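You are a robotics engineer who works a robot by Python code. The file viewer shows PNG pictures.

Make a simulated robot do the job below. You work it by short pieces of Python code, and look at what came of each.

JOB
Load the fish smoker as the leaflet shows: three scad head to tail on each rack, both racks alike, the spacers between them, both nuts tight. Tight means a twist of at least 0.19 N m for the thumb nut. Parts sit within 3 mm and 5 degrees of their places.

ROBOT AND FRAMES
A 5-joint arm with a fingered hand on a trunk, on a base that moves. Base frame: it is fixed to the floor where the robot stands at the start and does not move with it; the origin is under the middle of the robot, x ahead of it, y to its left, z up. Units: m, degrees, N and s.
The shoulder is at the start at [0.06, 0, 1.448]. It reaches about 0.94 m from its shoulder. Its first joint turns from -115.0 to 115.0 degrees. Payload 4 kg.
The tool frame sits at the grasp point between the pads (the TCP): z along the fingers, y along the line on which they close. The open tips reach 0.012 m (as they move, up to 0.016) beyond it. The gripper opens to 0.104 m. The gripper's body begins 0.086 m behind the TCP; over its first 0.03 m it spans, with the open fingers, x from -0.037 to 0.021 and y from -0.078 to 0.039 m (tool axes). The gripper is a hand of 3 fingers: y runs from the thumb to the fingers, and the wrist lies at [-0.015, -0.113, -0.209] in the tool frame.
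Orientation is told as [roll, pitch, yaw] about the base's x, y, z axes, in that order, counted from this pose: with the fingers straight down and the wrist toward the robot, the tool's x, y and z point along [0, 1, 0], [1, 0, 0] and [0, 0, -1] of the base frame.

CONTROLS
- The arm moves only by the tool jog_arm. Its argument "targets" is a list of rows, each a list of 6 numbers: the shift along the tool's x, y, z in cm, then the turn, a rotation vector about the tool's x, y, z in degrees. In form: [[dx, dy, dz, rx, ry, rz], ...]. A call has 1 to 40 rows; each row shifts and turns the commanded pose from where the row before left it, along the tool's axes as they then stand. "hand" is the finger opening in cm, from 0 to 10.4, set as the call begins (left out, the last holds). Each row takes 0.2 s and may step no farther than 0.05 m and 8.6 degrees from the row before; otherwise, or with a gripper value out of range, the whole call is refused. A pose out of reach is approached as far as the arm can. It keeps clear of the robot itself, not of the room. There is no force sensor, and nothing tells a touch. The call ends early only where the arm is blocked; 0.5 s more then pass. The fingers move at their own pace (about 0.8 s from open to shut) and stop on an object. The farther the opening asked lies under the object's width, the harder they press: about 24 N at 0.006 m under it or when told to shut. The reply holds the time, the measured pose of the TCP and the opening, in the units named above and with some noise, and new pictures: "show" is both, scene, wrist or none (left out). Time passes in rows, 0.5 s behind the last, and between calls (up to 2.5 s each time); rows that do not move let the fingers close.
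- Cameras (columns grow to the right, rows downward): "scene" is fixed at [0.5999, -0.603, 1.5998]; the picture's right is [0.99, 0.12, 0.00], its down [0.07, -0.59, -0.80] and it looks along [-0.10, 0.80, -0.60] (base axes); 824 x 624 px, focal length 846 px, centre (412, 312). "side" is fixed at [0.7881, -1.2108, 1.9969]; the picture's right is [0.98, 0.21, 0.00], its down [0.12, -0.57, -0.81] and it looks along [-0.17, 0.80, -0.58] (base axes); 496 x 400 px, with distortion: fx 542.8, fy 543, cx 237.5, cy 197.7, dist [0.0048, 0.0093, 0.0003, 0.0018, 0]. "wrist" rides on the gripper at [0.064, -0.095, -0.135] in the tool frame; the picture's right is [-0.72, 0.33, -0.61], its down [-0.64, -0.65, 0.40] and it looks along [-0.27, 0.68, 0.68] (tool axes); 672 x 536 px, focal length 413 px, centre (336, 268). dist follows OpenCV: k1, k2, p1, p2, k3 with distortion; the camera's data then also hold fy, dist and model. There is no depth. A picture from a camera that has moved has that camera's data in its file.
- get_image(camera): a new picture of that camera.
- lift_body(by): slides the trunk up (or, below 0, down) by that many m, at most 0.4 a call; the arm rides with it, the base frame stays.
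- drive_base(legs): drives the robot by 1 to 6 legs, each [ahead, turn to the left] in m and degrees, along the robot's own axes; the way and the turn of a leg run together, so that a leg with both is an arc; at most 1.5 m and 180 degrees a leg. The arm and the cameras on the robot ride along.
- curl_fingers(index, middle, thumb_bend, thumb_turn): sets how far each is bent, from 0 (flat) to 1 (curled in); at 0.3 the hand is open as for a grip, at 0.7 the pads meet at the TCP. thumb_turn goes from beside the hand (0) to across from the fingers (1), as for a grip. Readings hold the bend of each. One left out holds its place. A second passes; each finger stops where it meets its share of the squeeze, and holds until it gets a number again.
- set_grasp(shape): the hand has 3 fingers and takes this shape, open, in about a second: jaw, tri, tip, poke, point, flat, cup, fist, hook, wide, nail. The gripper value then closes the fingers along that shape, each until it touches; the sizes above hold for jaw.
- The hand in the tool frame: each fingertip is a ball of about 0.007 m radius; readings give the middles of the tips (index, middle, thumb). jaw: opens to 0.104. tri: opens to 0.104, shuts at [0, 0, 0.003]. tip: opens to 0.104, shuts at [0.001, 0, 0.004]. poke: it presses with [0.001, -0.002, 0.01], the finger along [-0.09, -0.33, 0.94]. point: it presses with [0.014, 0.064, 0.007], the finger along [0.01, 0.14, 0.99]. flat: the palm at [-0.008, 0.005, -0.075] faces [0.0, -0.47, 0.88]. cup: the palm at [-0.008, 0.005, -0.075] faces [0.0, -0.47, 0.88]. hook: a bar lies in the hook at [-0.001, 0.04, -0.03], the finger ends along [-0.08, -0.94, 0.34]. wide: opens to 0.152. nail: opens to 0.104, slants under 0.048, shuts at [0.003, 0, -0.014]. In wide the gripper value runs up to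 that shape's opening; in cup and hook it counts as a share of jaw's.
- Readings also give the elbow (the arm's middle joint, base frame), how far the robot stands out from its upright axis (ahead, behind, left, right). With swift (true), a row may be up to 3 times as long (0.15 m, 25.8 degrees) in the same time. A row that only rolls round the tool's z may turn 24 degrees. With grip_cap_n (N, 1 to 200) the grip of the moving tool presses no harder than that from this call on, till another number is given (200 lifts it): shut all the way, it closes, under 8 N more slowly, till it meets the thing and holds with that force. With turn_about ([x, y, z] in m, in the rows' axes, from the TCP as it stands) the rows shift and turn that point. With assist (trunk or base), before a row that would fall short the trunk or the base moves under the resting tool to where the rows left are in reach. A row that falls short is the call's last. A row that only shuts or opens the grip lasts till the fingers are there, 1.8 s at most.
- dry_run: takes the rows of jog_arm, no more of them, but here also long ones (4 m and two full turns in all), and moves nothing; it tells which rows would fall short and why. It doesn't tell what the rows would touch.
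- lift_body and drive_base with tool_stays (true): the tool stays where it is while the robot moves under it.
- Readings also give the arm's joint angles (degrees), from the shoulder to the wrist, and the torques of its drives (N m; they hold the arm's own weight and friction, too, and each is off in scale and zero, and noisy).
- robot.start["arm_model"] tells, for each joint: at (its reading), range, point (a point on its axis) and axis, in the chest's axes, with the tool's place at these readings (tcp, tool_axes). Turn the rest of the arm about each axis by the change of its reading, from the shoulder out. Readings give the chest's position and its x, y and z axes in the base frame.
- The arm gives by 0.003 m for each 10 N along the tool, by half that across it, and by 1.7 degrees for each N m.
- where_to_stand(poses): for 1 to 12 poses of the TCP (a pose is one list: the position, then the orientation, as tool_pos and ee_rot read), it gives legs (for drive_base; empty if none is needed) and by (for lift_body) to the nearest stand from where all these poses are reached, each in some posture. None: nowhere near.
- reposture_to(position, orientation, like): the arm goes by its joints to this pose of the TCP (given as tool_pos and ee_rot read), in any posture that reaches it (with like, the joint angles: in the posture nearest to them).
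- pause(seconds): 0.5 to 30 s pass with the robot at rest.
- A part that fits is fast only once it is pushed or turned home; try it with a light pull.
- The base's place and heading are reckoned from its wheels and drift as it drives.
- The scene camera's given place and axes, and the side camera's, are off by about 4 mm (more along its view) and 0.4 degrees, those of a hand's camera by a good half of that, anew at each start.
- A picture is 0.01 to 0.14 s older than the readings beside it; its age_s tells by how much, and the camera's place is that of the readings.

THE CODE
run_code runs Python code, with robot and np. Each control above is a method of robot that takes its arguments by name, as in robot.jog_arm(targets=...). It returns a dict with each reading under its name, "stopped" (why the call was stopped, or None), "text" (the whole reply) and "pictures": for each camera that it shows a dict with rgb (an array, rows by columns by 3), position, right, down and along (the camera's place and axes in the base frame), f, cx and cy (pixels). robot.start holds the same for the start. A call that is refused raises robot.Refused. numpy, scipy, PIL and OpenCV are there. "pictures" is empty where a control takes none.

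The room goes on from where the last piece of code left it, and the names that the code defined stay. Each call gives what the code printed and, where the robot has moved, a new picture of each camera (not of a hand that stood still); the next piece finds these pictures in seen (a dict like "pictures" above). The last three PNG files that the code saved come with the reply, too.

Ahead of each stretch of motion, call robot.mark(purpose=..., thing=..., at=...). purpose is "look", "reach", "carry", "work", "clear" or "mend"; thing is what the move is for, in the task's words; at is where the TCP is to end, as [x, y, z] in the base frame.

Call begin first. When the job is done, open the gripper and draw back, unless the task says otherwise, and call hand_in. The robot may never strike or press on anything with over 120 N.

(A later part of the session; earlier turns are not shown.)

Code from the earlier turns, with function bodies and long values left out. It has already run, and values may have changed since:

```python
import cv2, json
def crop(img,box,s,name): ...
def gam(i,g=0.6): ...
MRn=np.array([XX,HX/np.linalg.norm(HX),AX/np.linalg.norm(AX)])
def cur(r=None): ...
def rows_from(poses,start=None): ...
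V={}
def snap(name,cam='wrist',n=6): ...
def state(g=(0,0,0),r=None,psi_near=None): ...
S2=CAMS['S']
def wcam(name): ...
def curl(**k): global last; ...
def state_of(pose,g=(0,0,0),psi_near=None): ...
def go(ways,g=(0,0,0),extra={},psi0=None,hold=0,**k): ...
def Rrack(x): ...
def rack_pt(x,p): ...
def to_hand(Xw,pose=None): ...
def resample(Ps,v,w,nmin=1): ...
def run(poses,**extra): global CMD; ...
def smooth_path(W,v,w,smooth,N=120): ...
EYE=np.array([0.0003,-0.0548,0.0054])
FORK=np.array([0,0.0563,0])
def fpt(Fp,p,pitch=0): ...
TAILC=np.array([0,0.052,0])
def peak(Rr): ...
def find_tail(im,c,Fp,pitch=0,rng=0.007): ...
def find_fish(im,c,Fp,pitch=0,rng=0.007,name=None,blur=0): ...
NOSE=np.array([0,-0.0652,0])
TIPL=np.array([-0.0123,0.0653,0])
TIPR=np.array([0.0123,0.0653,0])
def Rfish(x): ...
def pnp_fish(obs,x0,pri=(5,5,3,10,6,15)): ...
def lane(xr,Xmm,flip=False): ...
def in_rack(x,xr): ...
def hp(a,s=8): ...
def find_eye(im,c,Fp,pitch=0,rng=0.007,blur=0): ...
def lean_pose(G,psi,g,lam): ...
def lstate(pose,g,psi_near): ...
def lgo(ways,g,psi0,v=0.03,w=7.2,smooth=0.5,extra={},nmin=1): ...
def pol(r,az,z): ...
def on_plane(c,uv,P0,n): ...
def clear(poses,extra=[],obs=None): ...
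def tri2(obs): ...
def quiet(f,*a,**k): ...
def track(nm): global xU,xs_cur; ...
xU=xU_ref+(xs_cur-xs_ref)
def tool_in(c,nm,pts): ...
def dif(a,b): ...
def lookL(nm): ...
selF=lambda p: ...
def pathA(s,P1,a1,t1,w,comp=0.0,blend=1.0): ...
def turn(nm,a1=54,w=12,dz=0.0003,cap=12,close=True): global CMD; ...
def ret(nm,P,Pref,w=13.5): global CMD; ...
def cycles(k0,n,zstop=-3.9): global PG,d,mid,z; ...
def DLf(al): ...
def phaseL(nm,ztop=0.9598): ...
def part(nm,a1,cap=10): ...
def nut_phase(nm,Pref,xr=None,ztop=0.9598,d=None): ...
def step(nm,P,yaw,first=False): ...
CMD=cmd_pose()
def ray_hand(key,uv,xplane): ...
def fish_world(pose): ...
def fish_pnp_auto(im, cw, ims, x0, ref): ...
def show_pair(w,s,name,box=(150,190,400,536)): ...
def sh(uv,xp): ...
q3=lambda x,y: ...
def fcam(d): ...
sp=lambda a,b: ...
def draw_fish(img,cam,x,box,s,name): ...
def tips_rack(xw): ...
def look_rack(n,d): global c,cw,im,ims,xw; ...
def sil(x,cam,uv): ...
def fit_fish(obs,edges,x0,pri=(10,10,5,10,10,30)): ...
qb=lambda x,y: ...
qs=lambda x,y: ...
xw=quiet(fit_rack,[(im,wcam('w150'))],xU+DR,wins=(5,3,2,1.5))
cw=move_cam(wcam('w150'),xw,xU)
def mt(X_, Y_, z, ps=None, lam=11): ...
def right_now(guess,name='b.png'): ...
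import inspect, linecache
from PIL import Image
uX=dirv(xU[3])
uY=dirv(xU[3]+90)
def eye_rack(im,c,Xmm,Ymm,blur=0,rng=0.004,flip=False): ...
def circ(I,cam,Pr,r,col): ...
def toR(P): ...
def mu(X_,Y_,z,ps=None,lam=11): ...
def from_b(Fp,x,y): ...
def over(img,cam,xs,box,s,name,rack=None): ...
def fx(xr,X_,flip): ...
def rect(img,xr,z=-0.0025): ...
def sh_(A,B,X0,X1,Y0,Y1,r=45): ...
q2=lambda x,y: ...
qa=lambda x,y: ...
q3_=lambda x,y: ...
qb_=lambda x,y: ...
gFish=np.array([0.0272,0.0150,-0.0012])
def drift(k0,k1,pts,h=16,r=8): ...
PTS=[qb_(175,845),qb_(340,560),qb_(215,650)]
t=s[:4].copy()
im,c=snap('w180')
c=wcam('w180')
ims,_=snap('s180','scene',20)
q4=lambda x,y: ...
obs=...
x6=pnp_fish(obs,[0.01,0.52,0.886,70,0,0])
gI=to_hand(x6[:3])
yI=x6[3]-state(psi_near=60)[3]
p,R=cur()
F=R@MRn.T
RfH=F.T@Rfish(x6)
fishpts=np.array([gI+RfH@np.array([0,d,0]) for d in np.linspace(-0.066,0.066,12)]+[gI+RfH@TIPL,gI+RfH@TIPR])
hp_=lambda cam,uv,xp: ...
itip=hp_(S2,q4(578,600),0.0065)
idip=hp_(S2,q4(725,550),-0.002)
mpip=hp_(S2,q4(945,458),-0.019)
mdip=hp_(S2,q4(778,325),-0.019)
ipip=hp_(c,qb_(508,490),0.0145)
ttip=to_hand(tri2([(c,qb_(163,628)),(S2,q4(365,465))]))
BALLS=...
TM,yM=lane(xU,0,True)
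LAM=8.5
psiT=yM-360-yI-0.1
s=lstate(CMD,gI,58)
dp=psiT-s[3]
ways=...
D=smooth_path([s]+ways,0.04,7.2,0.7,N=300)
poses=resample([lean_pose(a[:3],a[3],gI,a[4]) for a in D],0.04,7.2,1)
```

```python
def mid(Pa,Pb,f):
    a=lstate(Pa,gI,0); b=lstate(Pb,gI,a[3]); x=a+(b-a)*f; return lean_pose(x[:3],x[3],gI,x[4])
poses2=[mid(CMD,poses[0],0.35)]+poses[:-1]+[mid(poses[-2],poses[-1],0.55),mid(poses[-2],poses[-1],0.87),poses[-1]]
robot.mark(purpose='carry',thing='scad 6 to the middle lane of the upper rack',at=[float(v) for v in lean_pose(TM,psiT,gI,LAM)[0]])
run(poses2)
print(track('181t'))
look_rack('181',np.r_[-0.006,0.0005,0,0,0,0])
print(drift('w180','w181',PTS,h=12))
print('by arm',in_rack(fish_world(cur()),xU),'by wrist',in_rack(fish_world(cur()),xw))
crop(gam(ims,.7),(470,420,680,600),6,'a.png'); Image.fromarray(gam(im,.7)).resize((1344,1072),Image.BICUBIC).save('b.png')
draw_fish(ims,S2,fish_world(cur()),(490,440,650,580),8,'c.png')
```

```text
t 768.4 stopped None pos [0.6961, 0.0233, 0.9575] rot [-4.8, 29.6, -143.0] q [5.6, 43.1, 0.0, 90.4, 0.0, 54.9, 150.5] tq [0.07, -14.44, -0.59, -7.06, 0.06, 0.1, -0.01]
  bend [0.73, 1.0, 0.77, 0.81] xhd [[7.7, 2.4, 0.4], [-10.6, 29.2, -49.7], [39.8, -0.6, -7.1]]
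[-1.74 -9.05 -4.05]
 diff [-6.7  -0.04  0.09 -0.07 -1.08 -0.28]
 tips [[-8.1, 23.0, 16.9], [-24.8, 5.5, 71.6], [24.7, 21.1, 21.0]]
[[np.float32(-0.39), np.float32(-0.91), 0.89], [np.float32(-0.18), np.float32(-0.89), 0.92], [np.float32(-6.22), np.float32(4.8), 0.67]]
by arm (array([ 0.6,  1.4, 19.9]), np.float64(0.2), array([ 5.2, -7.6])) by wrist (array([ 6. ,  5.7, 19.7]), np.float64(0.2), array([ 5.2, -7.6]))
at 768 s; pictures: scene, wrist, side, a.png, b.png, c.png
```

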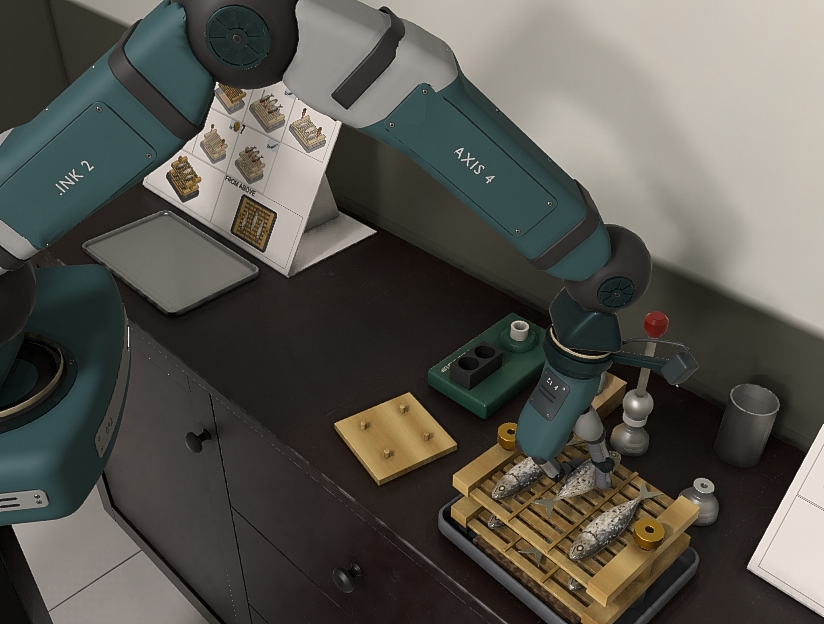

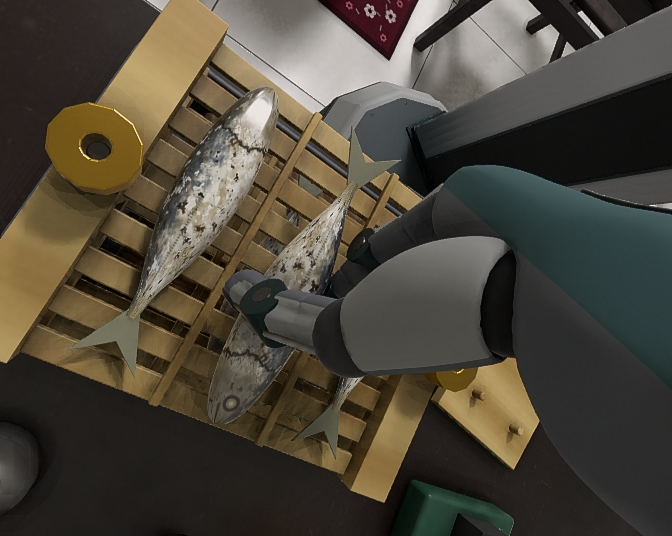

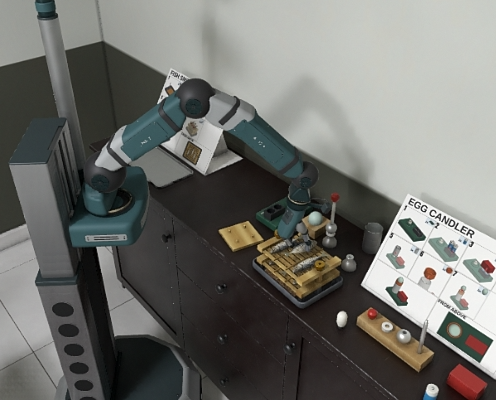

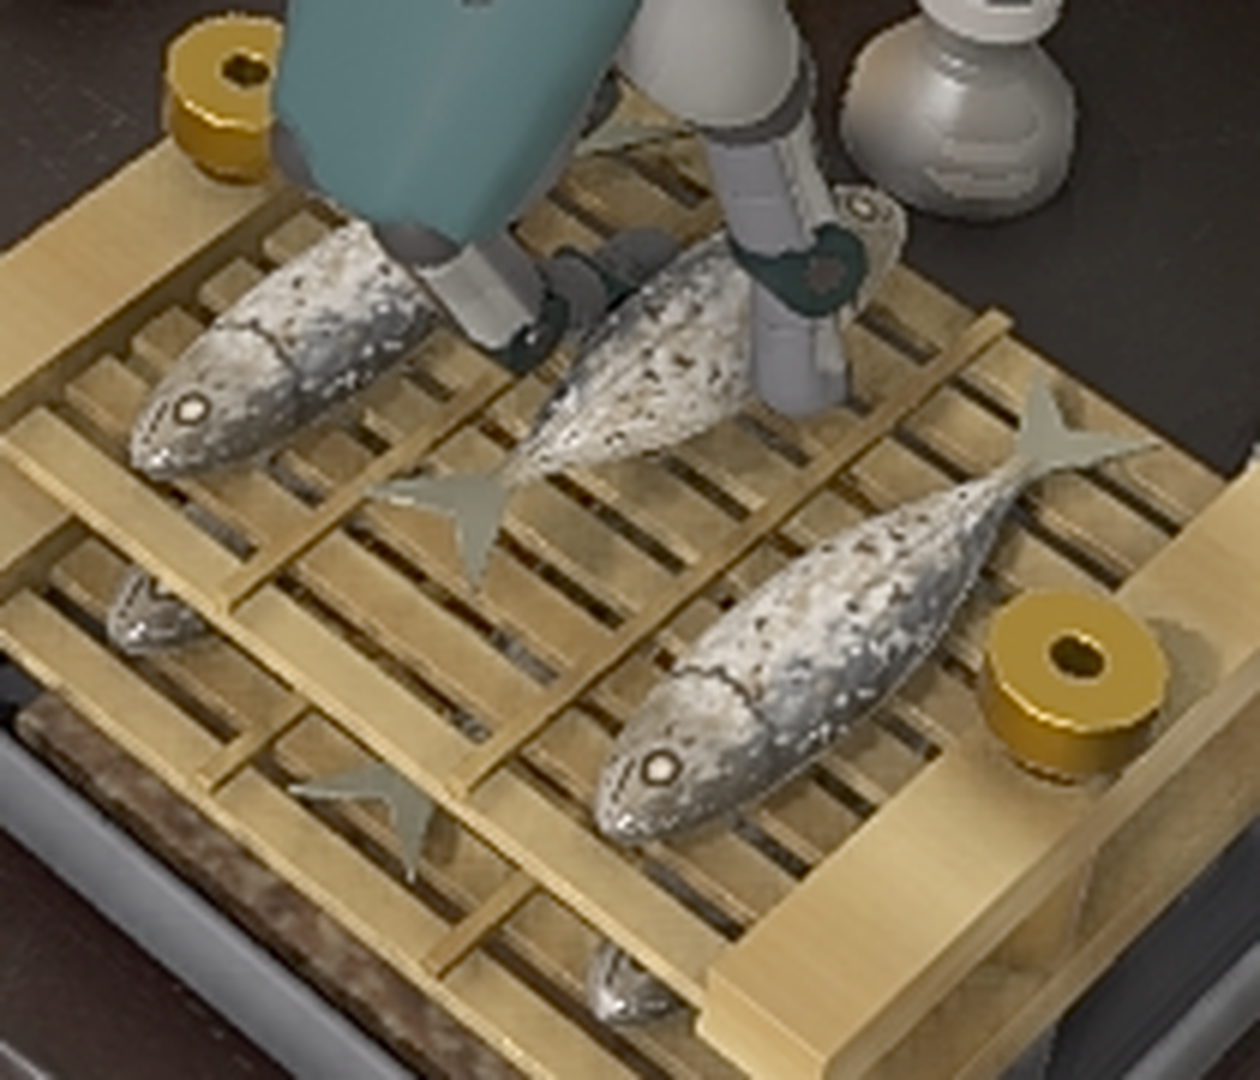

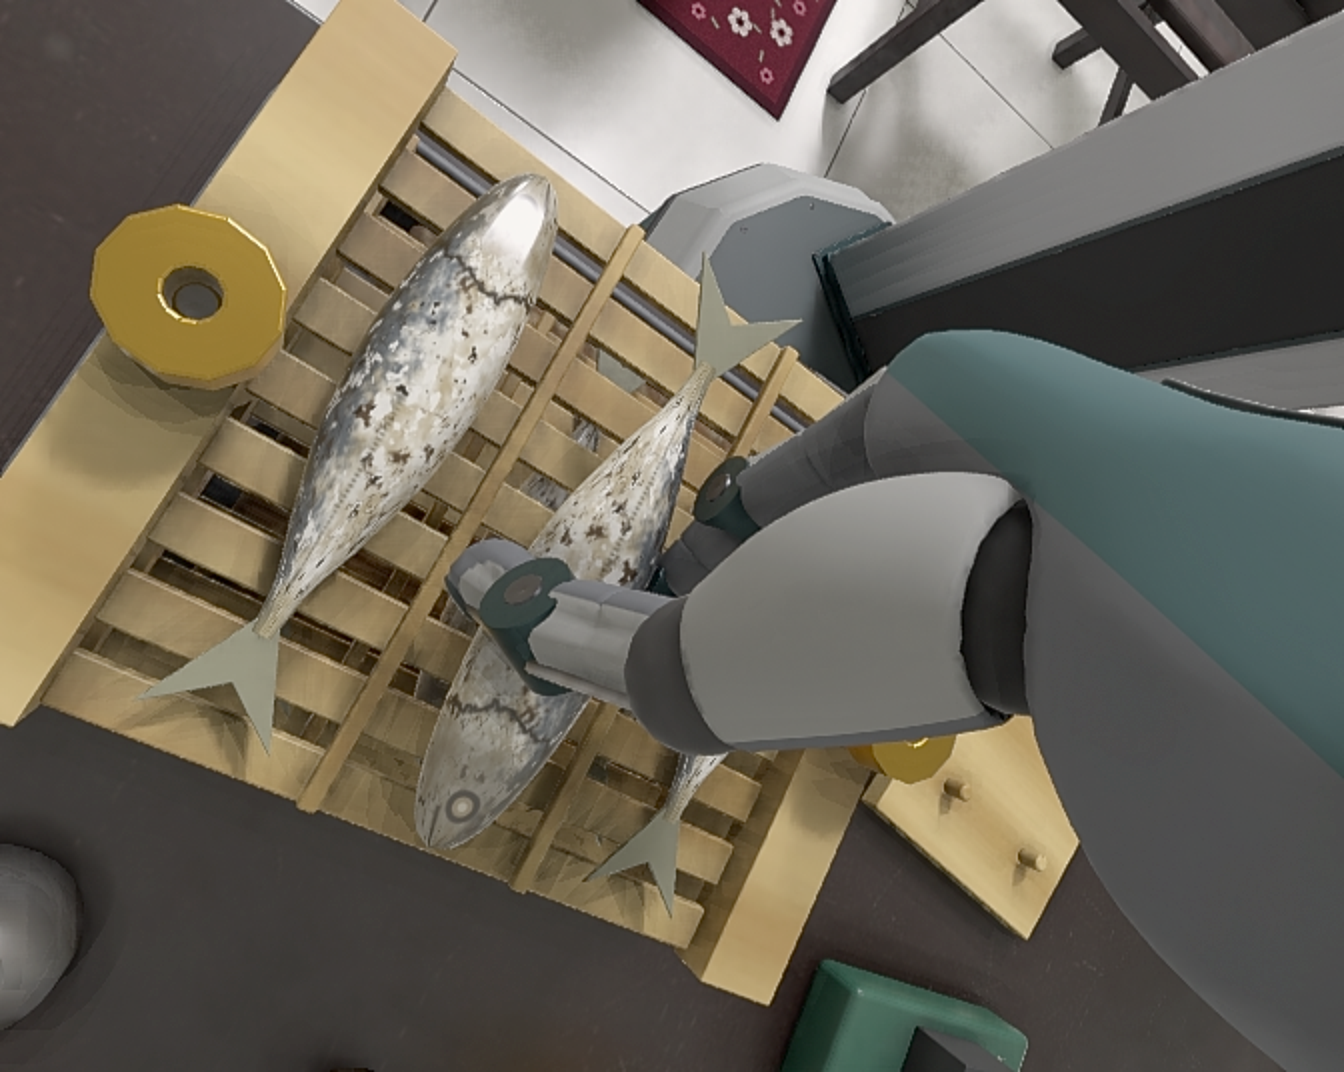

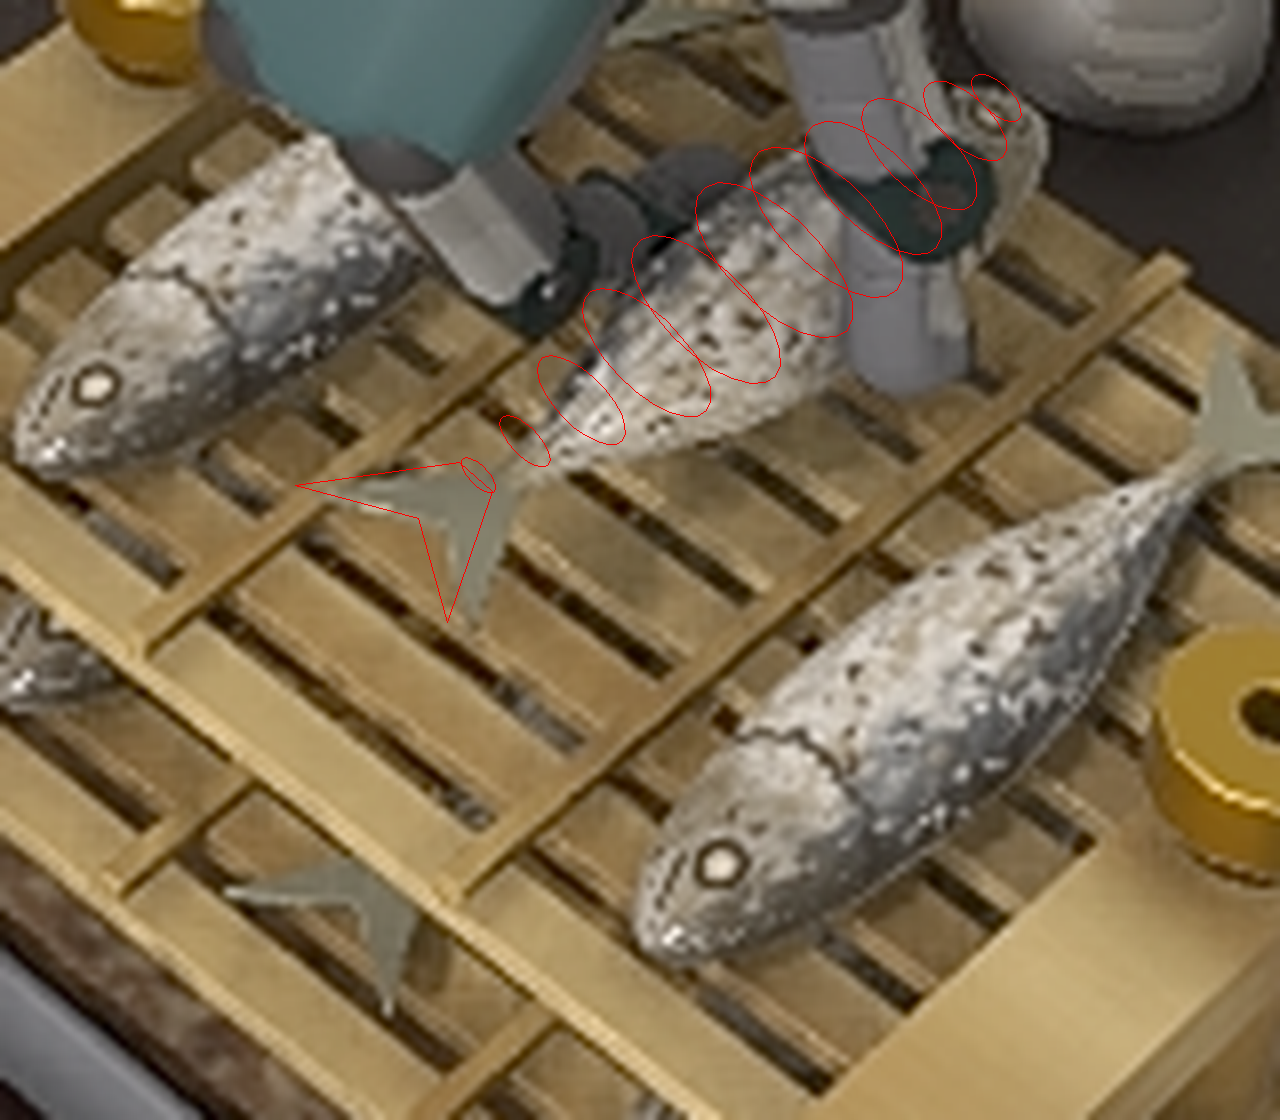

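```python
q5=lambda x,y:np.array([490+x/8,440+y/8]); q6=lambda x,y:np.array([x/2,y/2])
obs=[(cw,EYE,q6(463,806),.6),(cw,FORK,q6(731,324),.6),(cw,TIPL,q6(704,252),1),(cw,TIPR,q6(803,320),1),(cw,NOSE,q6(431,848),1),(S2,EYE,q5(990,112),.6),(S2,FORK,q5(448,522),.6),(S2,TIPR,q5(328,492),1),(S2,TIPL,q5(472,625),1)]
x6=pnp_fish(obs,fish_world(cur())); print(in_rack(x6,xU)); gI2=to_hand(x6[:3]); print((gI2*1000).round(1),(gI*1000).round(1))
x7=pnp_fish(obs[:5],x6); print('wrist only',in_rack(x7,xU))
print('right fish by wrist tail',end=' '); Fg=(rack_pt(xU,(49.3,-0.6,-2.5)),xU[3]+90); t_,s_=find_tail(im,cw,Fg,0,0.004); print(((t_-fpt((rack_pt(xU,(0,0,-2.5)),Fg[1]),TAILC))@Rrack(xU)*1000).round(1),s_)
Fg=(rack_pt(xU,(-50,-0.6,-2.5)),xU[3]+90); t_,s_=find_tail(im,cw,Fg,0,0.004); print(((t_-fpt((rack_pt(xU,(0,0,-2.5)),Fg[1]),TAILC))@Rrack(xU)*1000).round(1),s_)
draw_fish(ims,S2,x6,(490,440,650,580),8,'c.png')
```

```text
res [ 0.4  0.8  1.7 -0.2  0.6  0.8 -0.7  0.  -0.1 -0.3  0.8  1.3  1.3  1.7  0.6  0.1  1.3  1.5]
(array([ 4.6,  2.6, 18.9]), np.float64(0.6), array([  6.7, -11. ]))
[28.3 15.1  1. ] [24.5 17.1  0.5]
res [-0.1  0.5  0.8 -0.4 -0.2  0.8 -0.9 -0.4  0.  -0.7]
wrist only (array([ 4.6,  2.7, 18.6]), np.float64(0.9), array([  7.2, -12.1]))
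right fish by wrist tail [50.4 -0.8  0. ] 0.9333817958831787
[-49.4  -0.6   0. ] 0.9319635033607483
at 768 s; pictures: c.png
```

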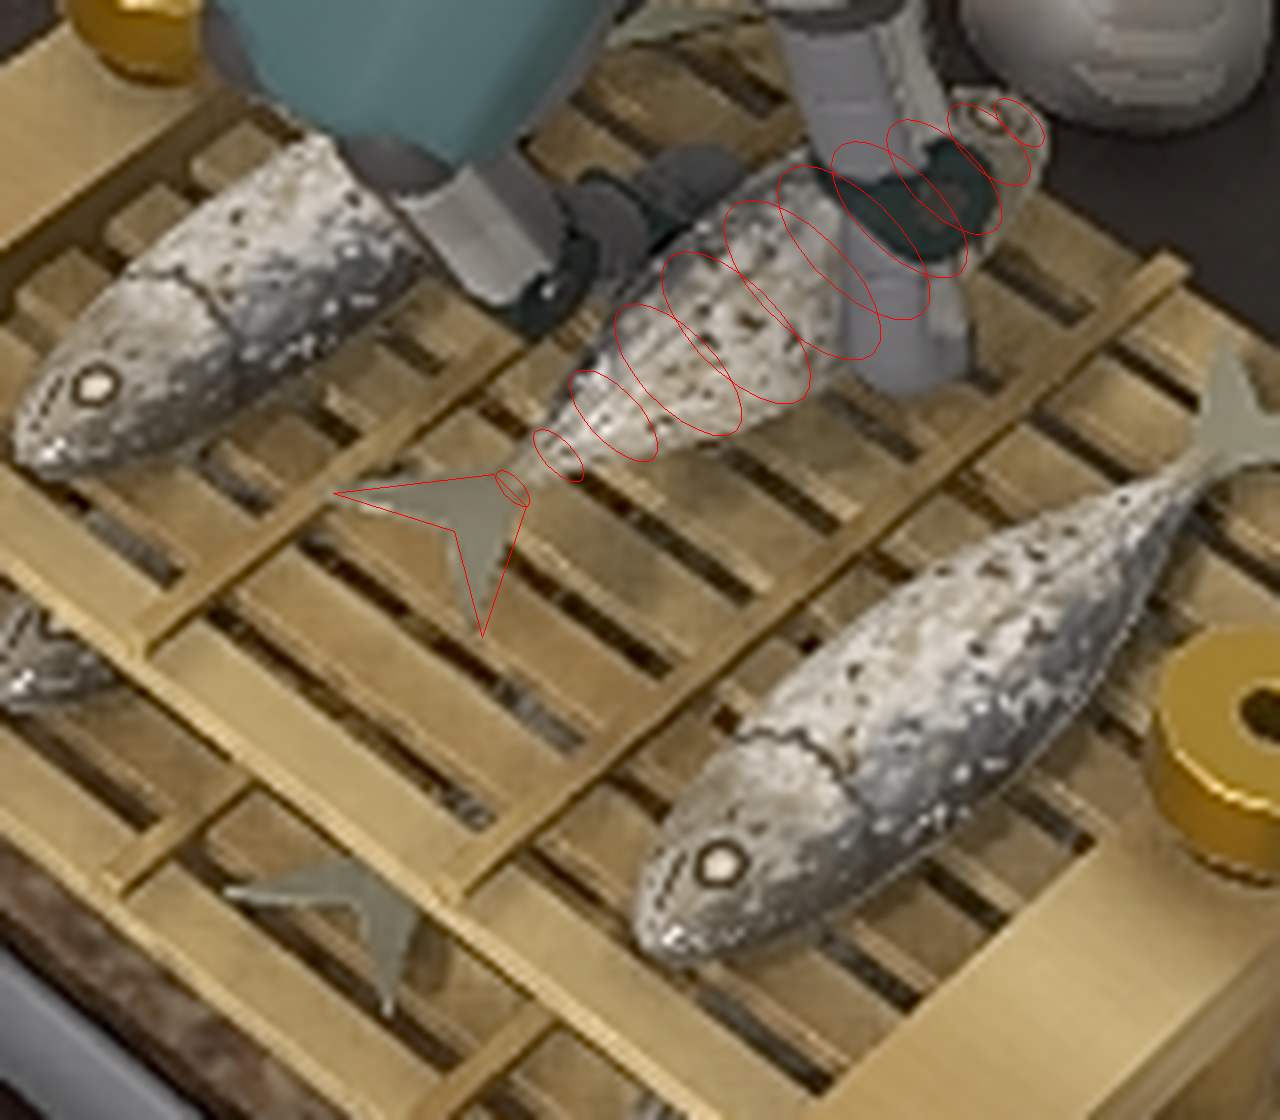

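```python
gI=gI2.copy(); p,R=cur(); RfH=(R@MRn.T).T@Rfish(x6)
s=lstate(CMD,gI,psiT); m=lstate(cur(),gI,psiT); t=s.copy(); t[:3]+=rack_pt(xU,(0.3,1.0,-2.5+2.4))-m[:3]; t[3]-=0.6; t[4]=7; psiT=t[3]
a=t.copy(); a[2]+=0.009
lgo([a,t],gI,psiT,v=0.004,smooth=0.5)
look_rack('182',xw-xU); print(drift('w181','w182',PTS[:2],h=12))
print('by arm',in_rack(fish_world(cur()),xU))
crop(gam(ims,.7),(490,440,650,580),8,'a.png'); Image.fromarray(gam(im,.7)).resize((1344,1072),Image.BICUBIC).save('b.png')
```

```text
t 769.9 stopped None pos [0.6913, 0.0247, 0.9409] rot [-3.8, 31.0, -143.1] q [5.3, 43.5, 0.0, 93.0, 0.0, 50.3, 151.4] tq [0.33, -13.64, -0.42, -6.03, 0.06, 0.08, -0.05]
  bend [0.73, 1.0, 0.77, 0.81] xhd [[7.0, 1.9, -0.9], [-10.6, 29.2, -49.7], [39.8, -0.6, -7.1]]
  lstate [   0.6972   -0.0068    0.9399 -140.9705    6.7755] want [   0.6967   -0.0072    0.9401 -141.0588    7.    ]
 diff [-6.46  2.    0.13  0.09 -1.08 -0.08]
 tips [[-12.3, 20.0, 1.7], [-29.8, 1.1, 54.3], [20.9, 16.9, 5.1]]
[[np.float32(1.6), np.float32(0.71), 0.9], [np.float32(-0.69), np.float32(-0.98), 0.92]]
by arm (array([-0.2,  0.2,  2.4]), np.float64(-0.1), array([ 5.6, -9.8]))
at 770 s; pictures: scene, wrist, side, a.png, b.png
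```

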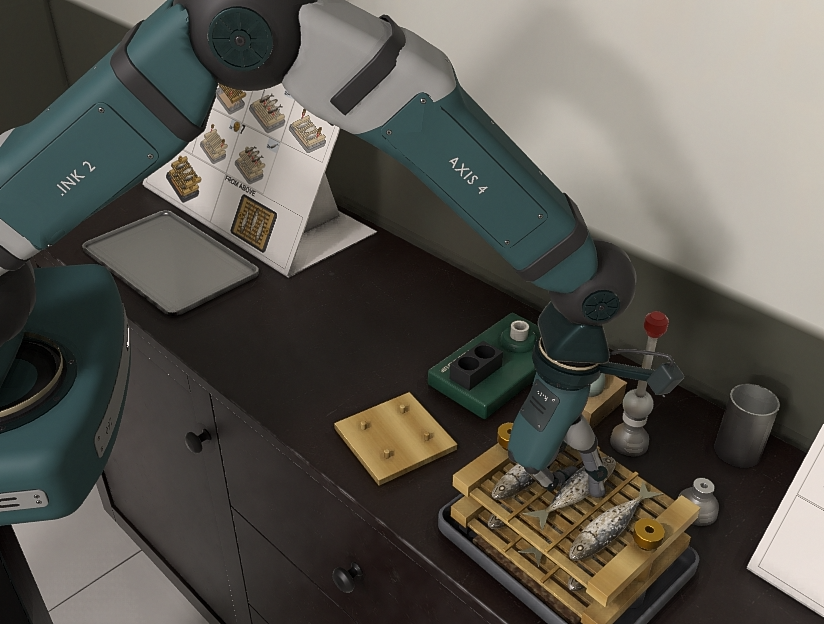

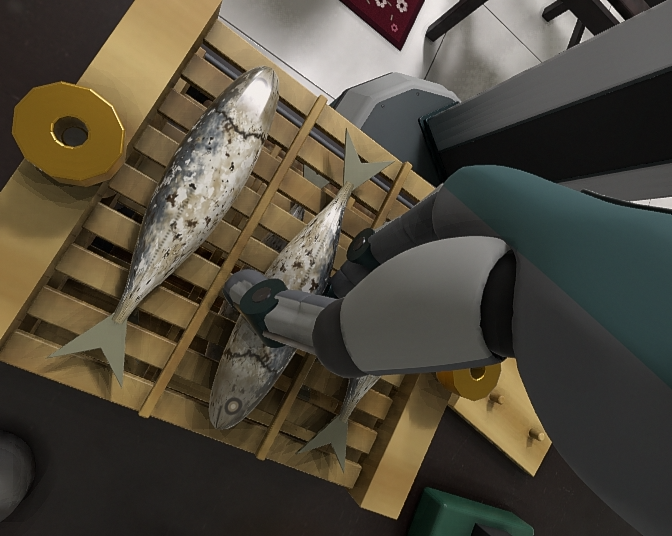

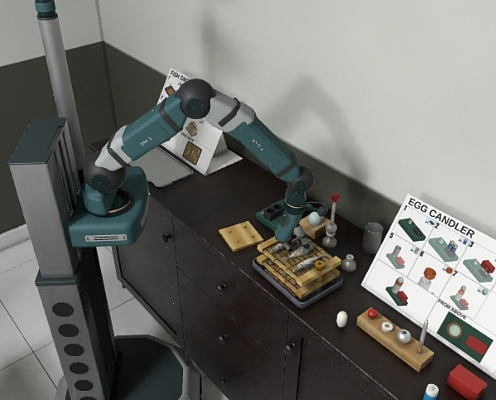

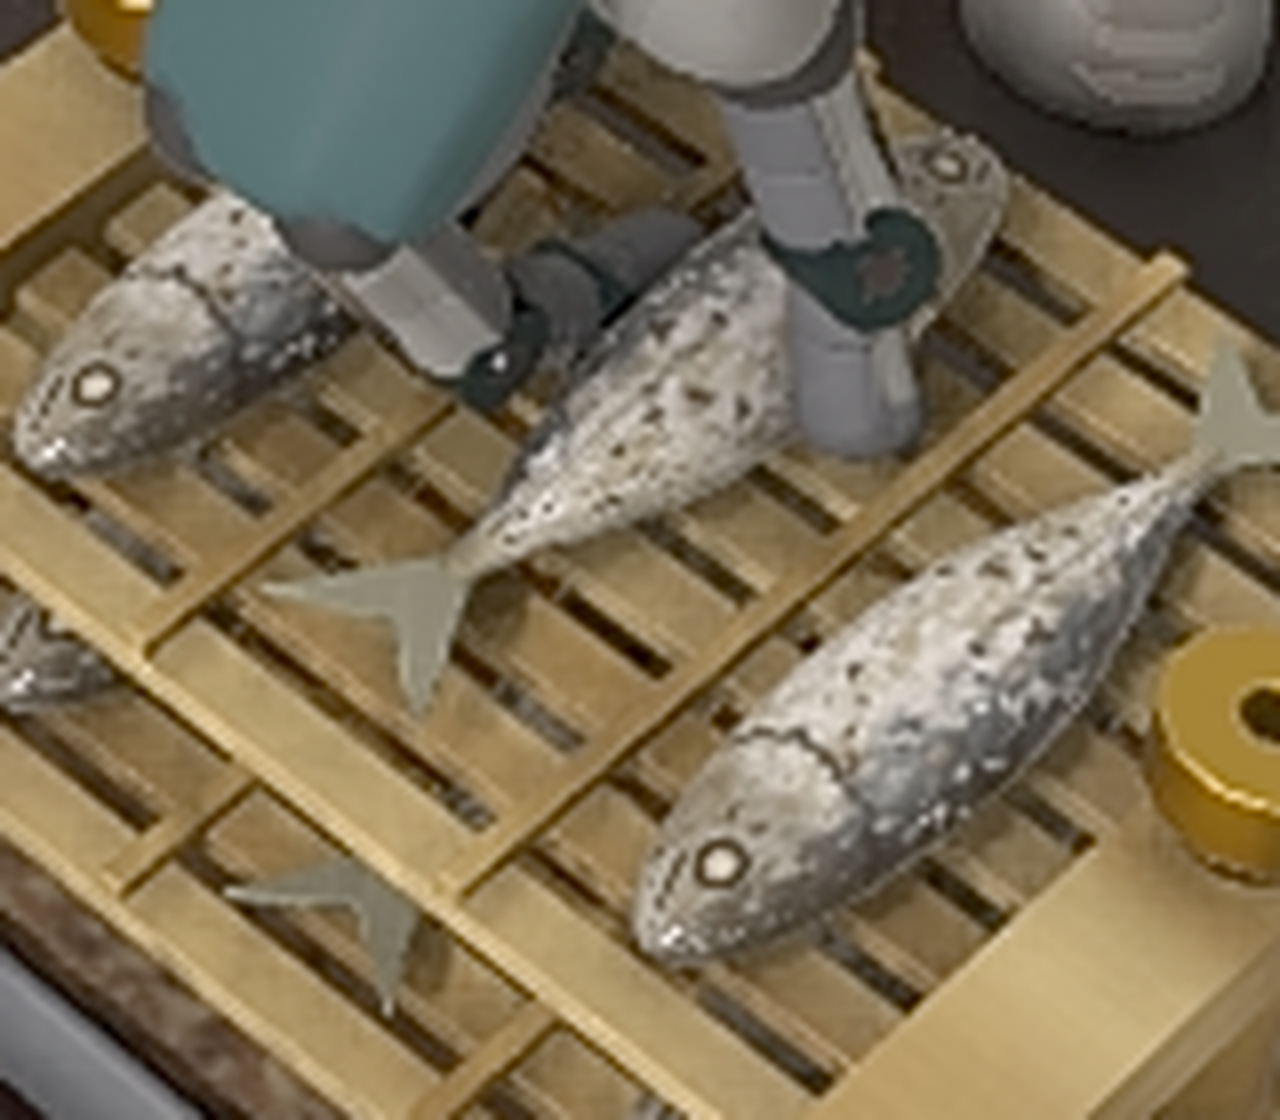

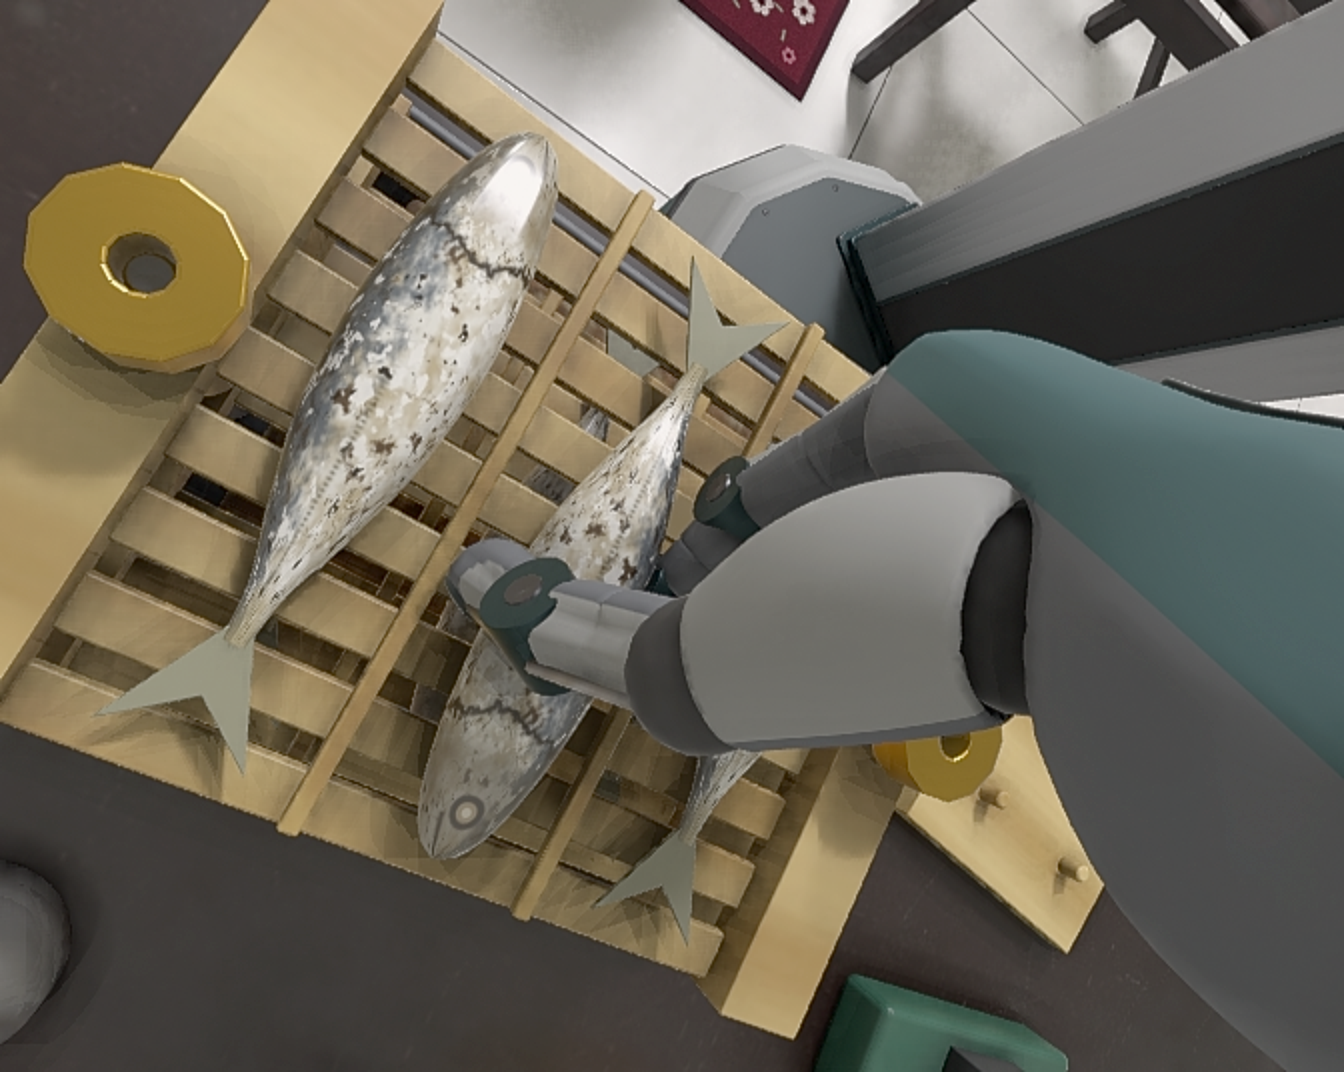

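```python
obs=[(cw,EYE,q6(467,811),.6),(cw,FORK,q6(724,326),.6),(cw,TIPL,q6(694,256),1),(cw,TIPR,q6(791,323),1),(cw,NOSE,q6(435,855),1),(S2,EYE,q5(948,166),.6),(S2,FORK,q5(395,617),.6),(S2,TIPR,q5(265,590),1),(S2,TIPL,q5(418,717),1)]
x6=pnp_fish(obs,fish_world(cur())); print(in_rack(x6,xU))
print('left eye by scene',eye_rack(ims,S2,-50,-1,2),'right',eye_rack(ims,S2,49,-1,2))
```

```text
res [ 0.5  0.4  0.8  0.   1.2  0.9 -0.  -0.3 -0.7 -0.   0.1  0.8  0.9  1.2  1.6  0.2  1.1  1.6]
(array([0.1, 1.5, 2.8]), np.float64(0.2), array([ 2.5, -8.6]))
left eye by scene (array([-51. ,  -0.4]), 0.73) right (array([48.8, -0.4]), 0.73)
at 770 s; pictures: none, as the robot has not moved
```

```python
s=lstate(CMD,gI,psiT); t=s.copy(); t[:3]+=-0.0011*uY+[0,0,-0.0017]
lgo([t],gI,psiT,v=0.001)
robot.mark(purpose='clear',thing='scad 6',at=[float(v) for v in CMD[0]+[0,0,0.06]])
curl(thumb_bend=0.70,thumb_turn=0.63)
look_rack('183',xw-xU)
Fm=quiet(find_fish,im,cw,(TM,yM),rng=0.007,name='c.png'); print('wrist',in_rack(np.r_[Fm[0],Fm[1],0,0],xU),find_eye(im,cw,Fm,0,0.001,0)[1],find_tail(im,cw,Fm,0,0.001)[1])
Fs=quiet(find_fish,ims,S2,Fm,rng=0.004,blur=2); print('scene',in_rack(np.r_[Fs[0],Fs[1],0,0],xU))
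crop(gam(ims,.7),(490,440,650,580),8,'a.png'); Image.fromarray(gam(im,.7)).resize((1344,1072),Image.BICUBIC).save('b.png')
```

```text
t 770.8 stopped None pos [0.6906, 0.0239, 0.9394] rot [-3.8, 31.0, -143.0] q [5.5, 43.6, 0.0, 93.1, 0.0, 50.2, 151.2] tq [-0.24, -12.31, -0.44, -5.54, 0.08, 0.15, 0.0]
  bend [0.73, 1.0, 0.77, 0.81] xhd [[7.0, 1.9, -0.9], [-10.6, 29.2, -49.7], [39.8, -0.6, -7.1]]
  lstate [   0.6966   -0.0076    0.9384 -140.8717    6.7756] want [   0.696    -0.008     0.9384 -141.0588    7.    ]
curl {'thumb_bend': 0.7, 'thumb_turn': 0.63} 
 772.0 [0.73, 1.0, 0.76, 0.71] [[5.1, 0.1, -0.6], [-10.6, 29.2, -49.7], [46.0, -6.0, -8.3]] 0.0274 None
 diff [-6.61  1.9   1.74 -0.11 -0.98 -0.21]
 tips [[-13.6, 21.5, -2.8], [-29.6, 0.4, 50.2], [28.3, 20.7, 1.2]]
wrist (array([ 3.7,  4.7, -0. ]), np.float64(-0.0), array([0., 0.])) 0.7795676589012146 0.8359500169754028
scene (array([ 2.7,  5. , -0. ]), np.float64(-0.1), array([0., 0.]))
at 772 s; pictures: scene, wrist, side, c.png, a.png, b.png
```

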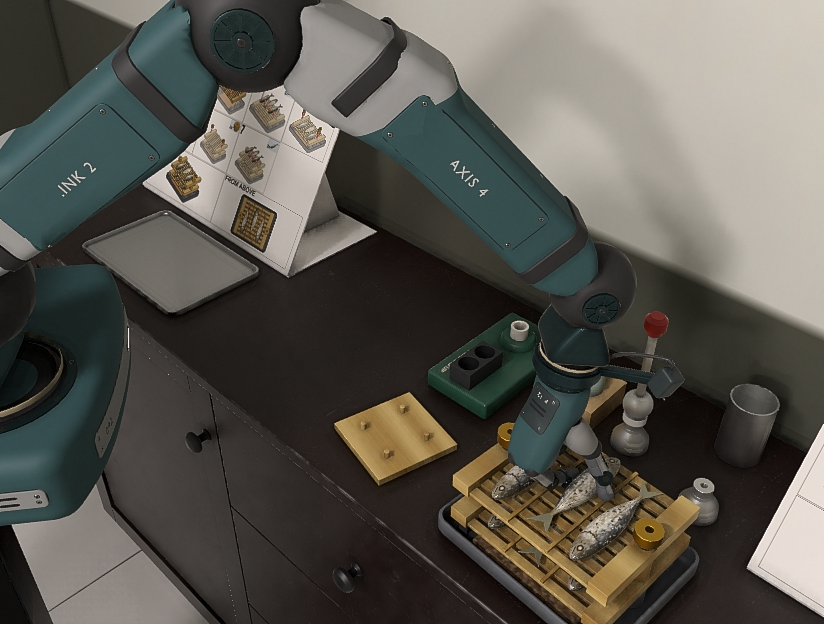

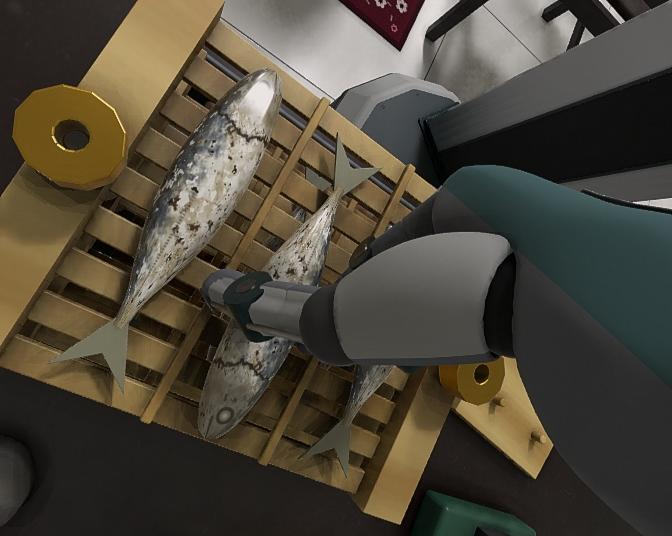

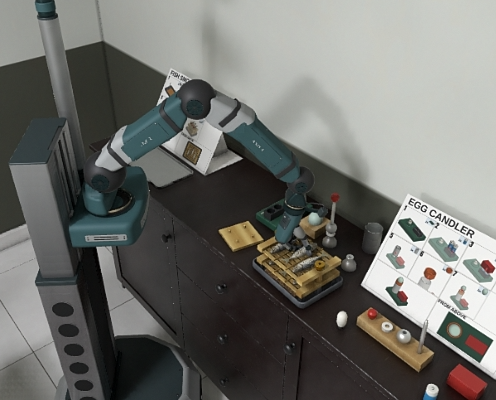

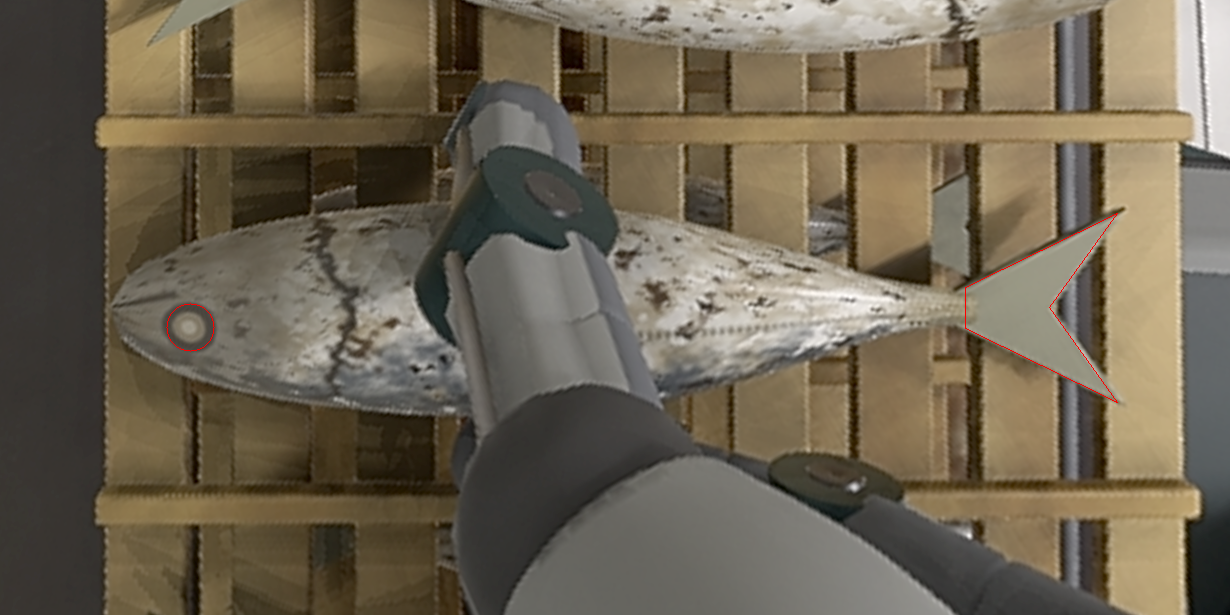

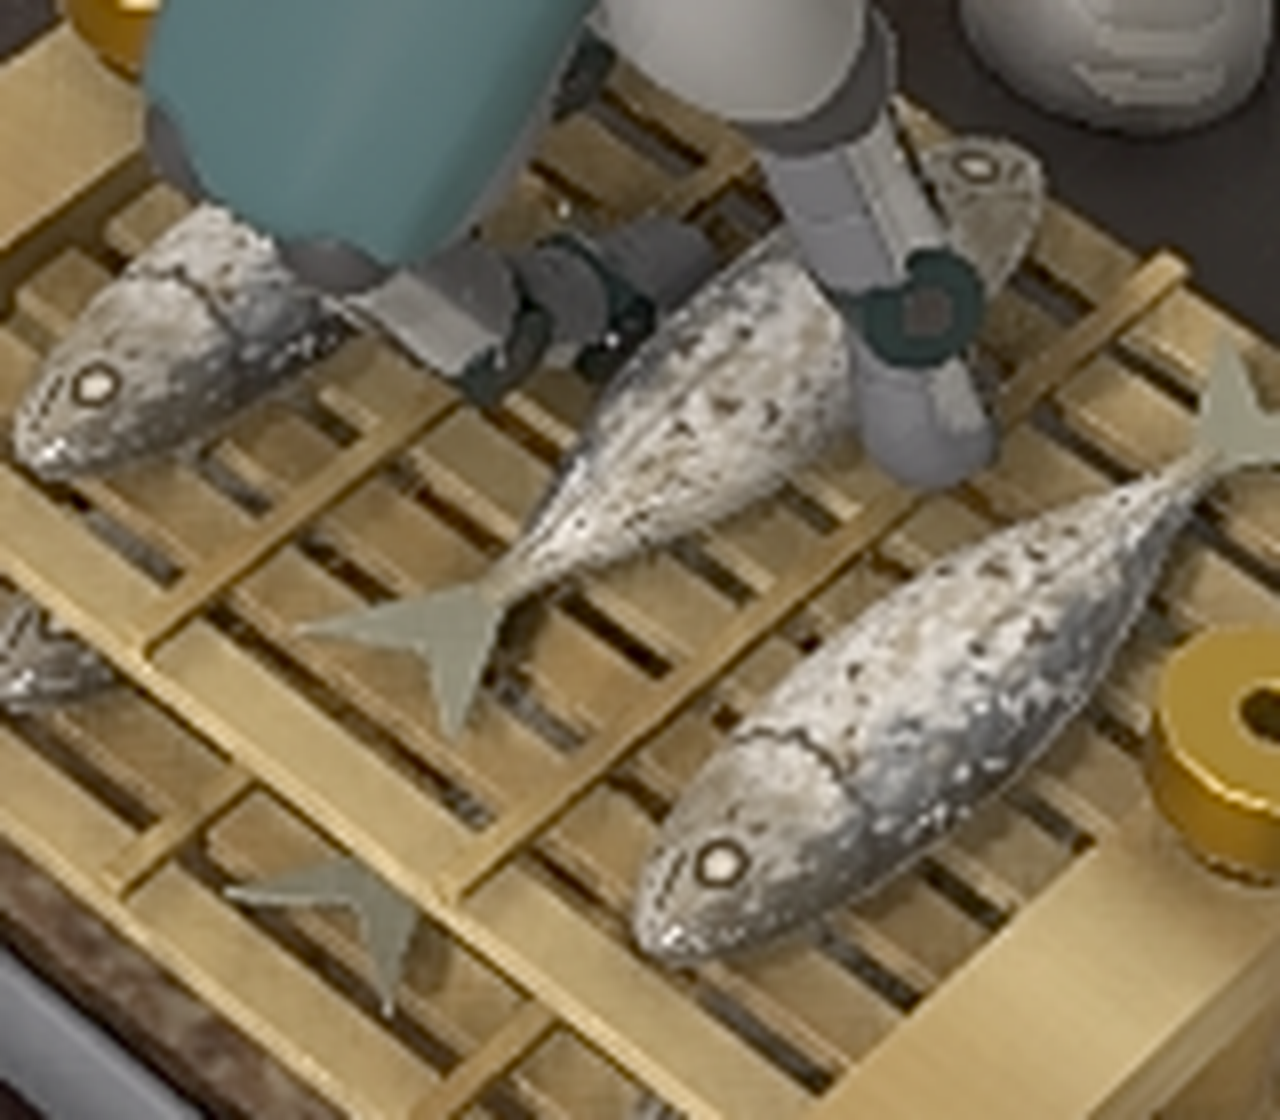

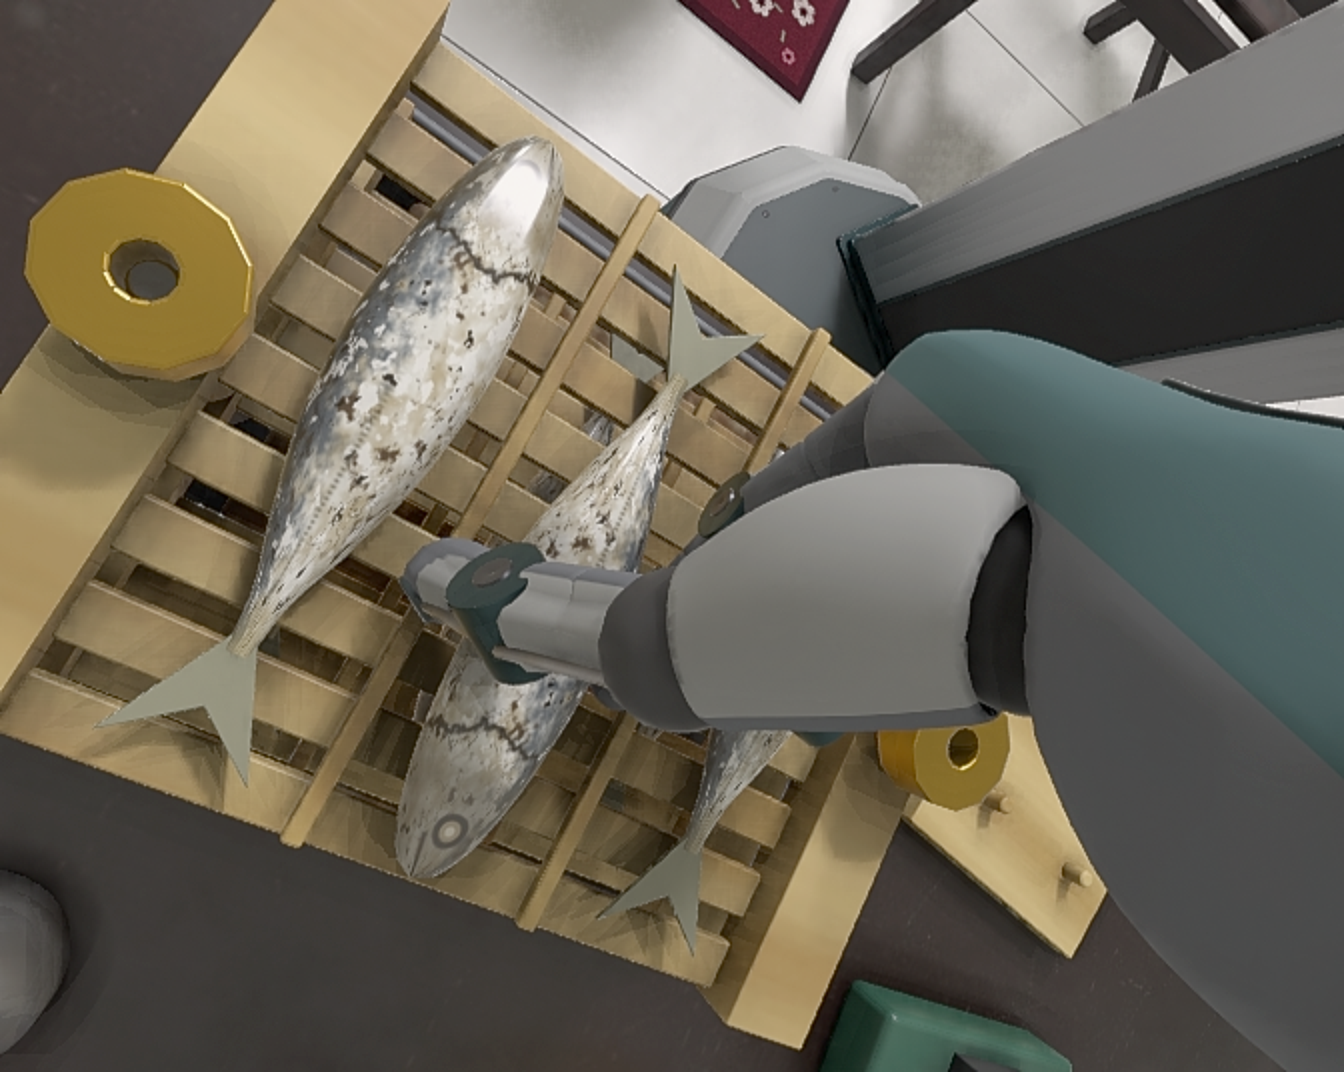

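```python
robot.mark(purpose='mend',thing='scad 6 (slid 5 mm on release)',at=[float(v) for v in CMD[0]-0.0032*uX-0.0049*uY])
curl(thumb_bend=0.70,thumb_turn=0.69)
def mid_now(n):
    look_rack(n,xw-xU)
    Fm=quiet(find_fish,im,cw,(TM,yM),rng=0.008,name='c.png'); a=in_rack(np.r_[Fm[0],Fm[1],0,0],xU); print('wrist',a[:2],round(find_eye(im,cw,Fm,0,0.001,0)[1],2),round(find_tail(im,cw,Fm,0,0.001)[1],2))
    Fs=quiet(find_fish,ims,S2,Fm,rng=0.004,blur=2); b=in_rack(np.r_[Fs[0],Fs[1],0,0],xU); print('scene',b[:2],'| left',eye_rack(ims,S2,-50,-1,2),'right',eye_rack(ims,S2,49,-1,2))
    crop(gam(ims,.7),(490,440,650,580),8,'a.png'); return (a[0][:2]+b[0][:2])/2,(a[1]+b[1])/2
e,ye=mid_now('184')
```

```text
curl {'thumb_bend': 0.7, 'thumb_turn': 0.69} 
 773.4 [0.73, 1.0, 0.69, 0.73] [[5.1, 0.1, -0.6], [-10.6, 29.2, -49.7], [40.0, -9.6, -9.7]] 0.0219 None
 diff [-6.75  2.01  1.85 -0.07 -0.94 -0.27]
 tips [[-13.3, 21.6, -2.5], [-29.3, 0.4, 50.5], [23.5, 25.4, 3.0]]
wrist (array([ 3.5,  8. , -0. ]), np.float64(8.2)) 0.79 0.76
scene (array([ 3.6,  7.7, -0. ]), np.float64(9.3)) | left (array([-51. ,  -0.5]), 0.73) right (array([48.8, -0.5]), 0.73)
at 773 s; pictures: scene, wrist, side, c.png, a.png
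```

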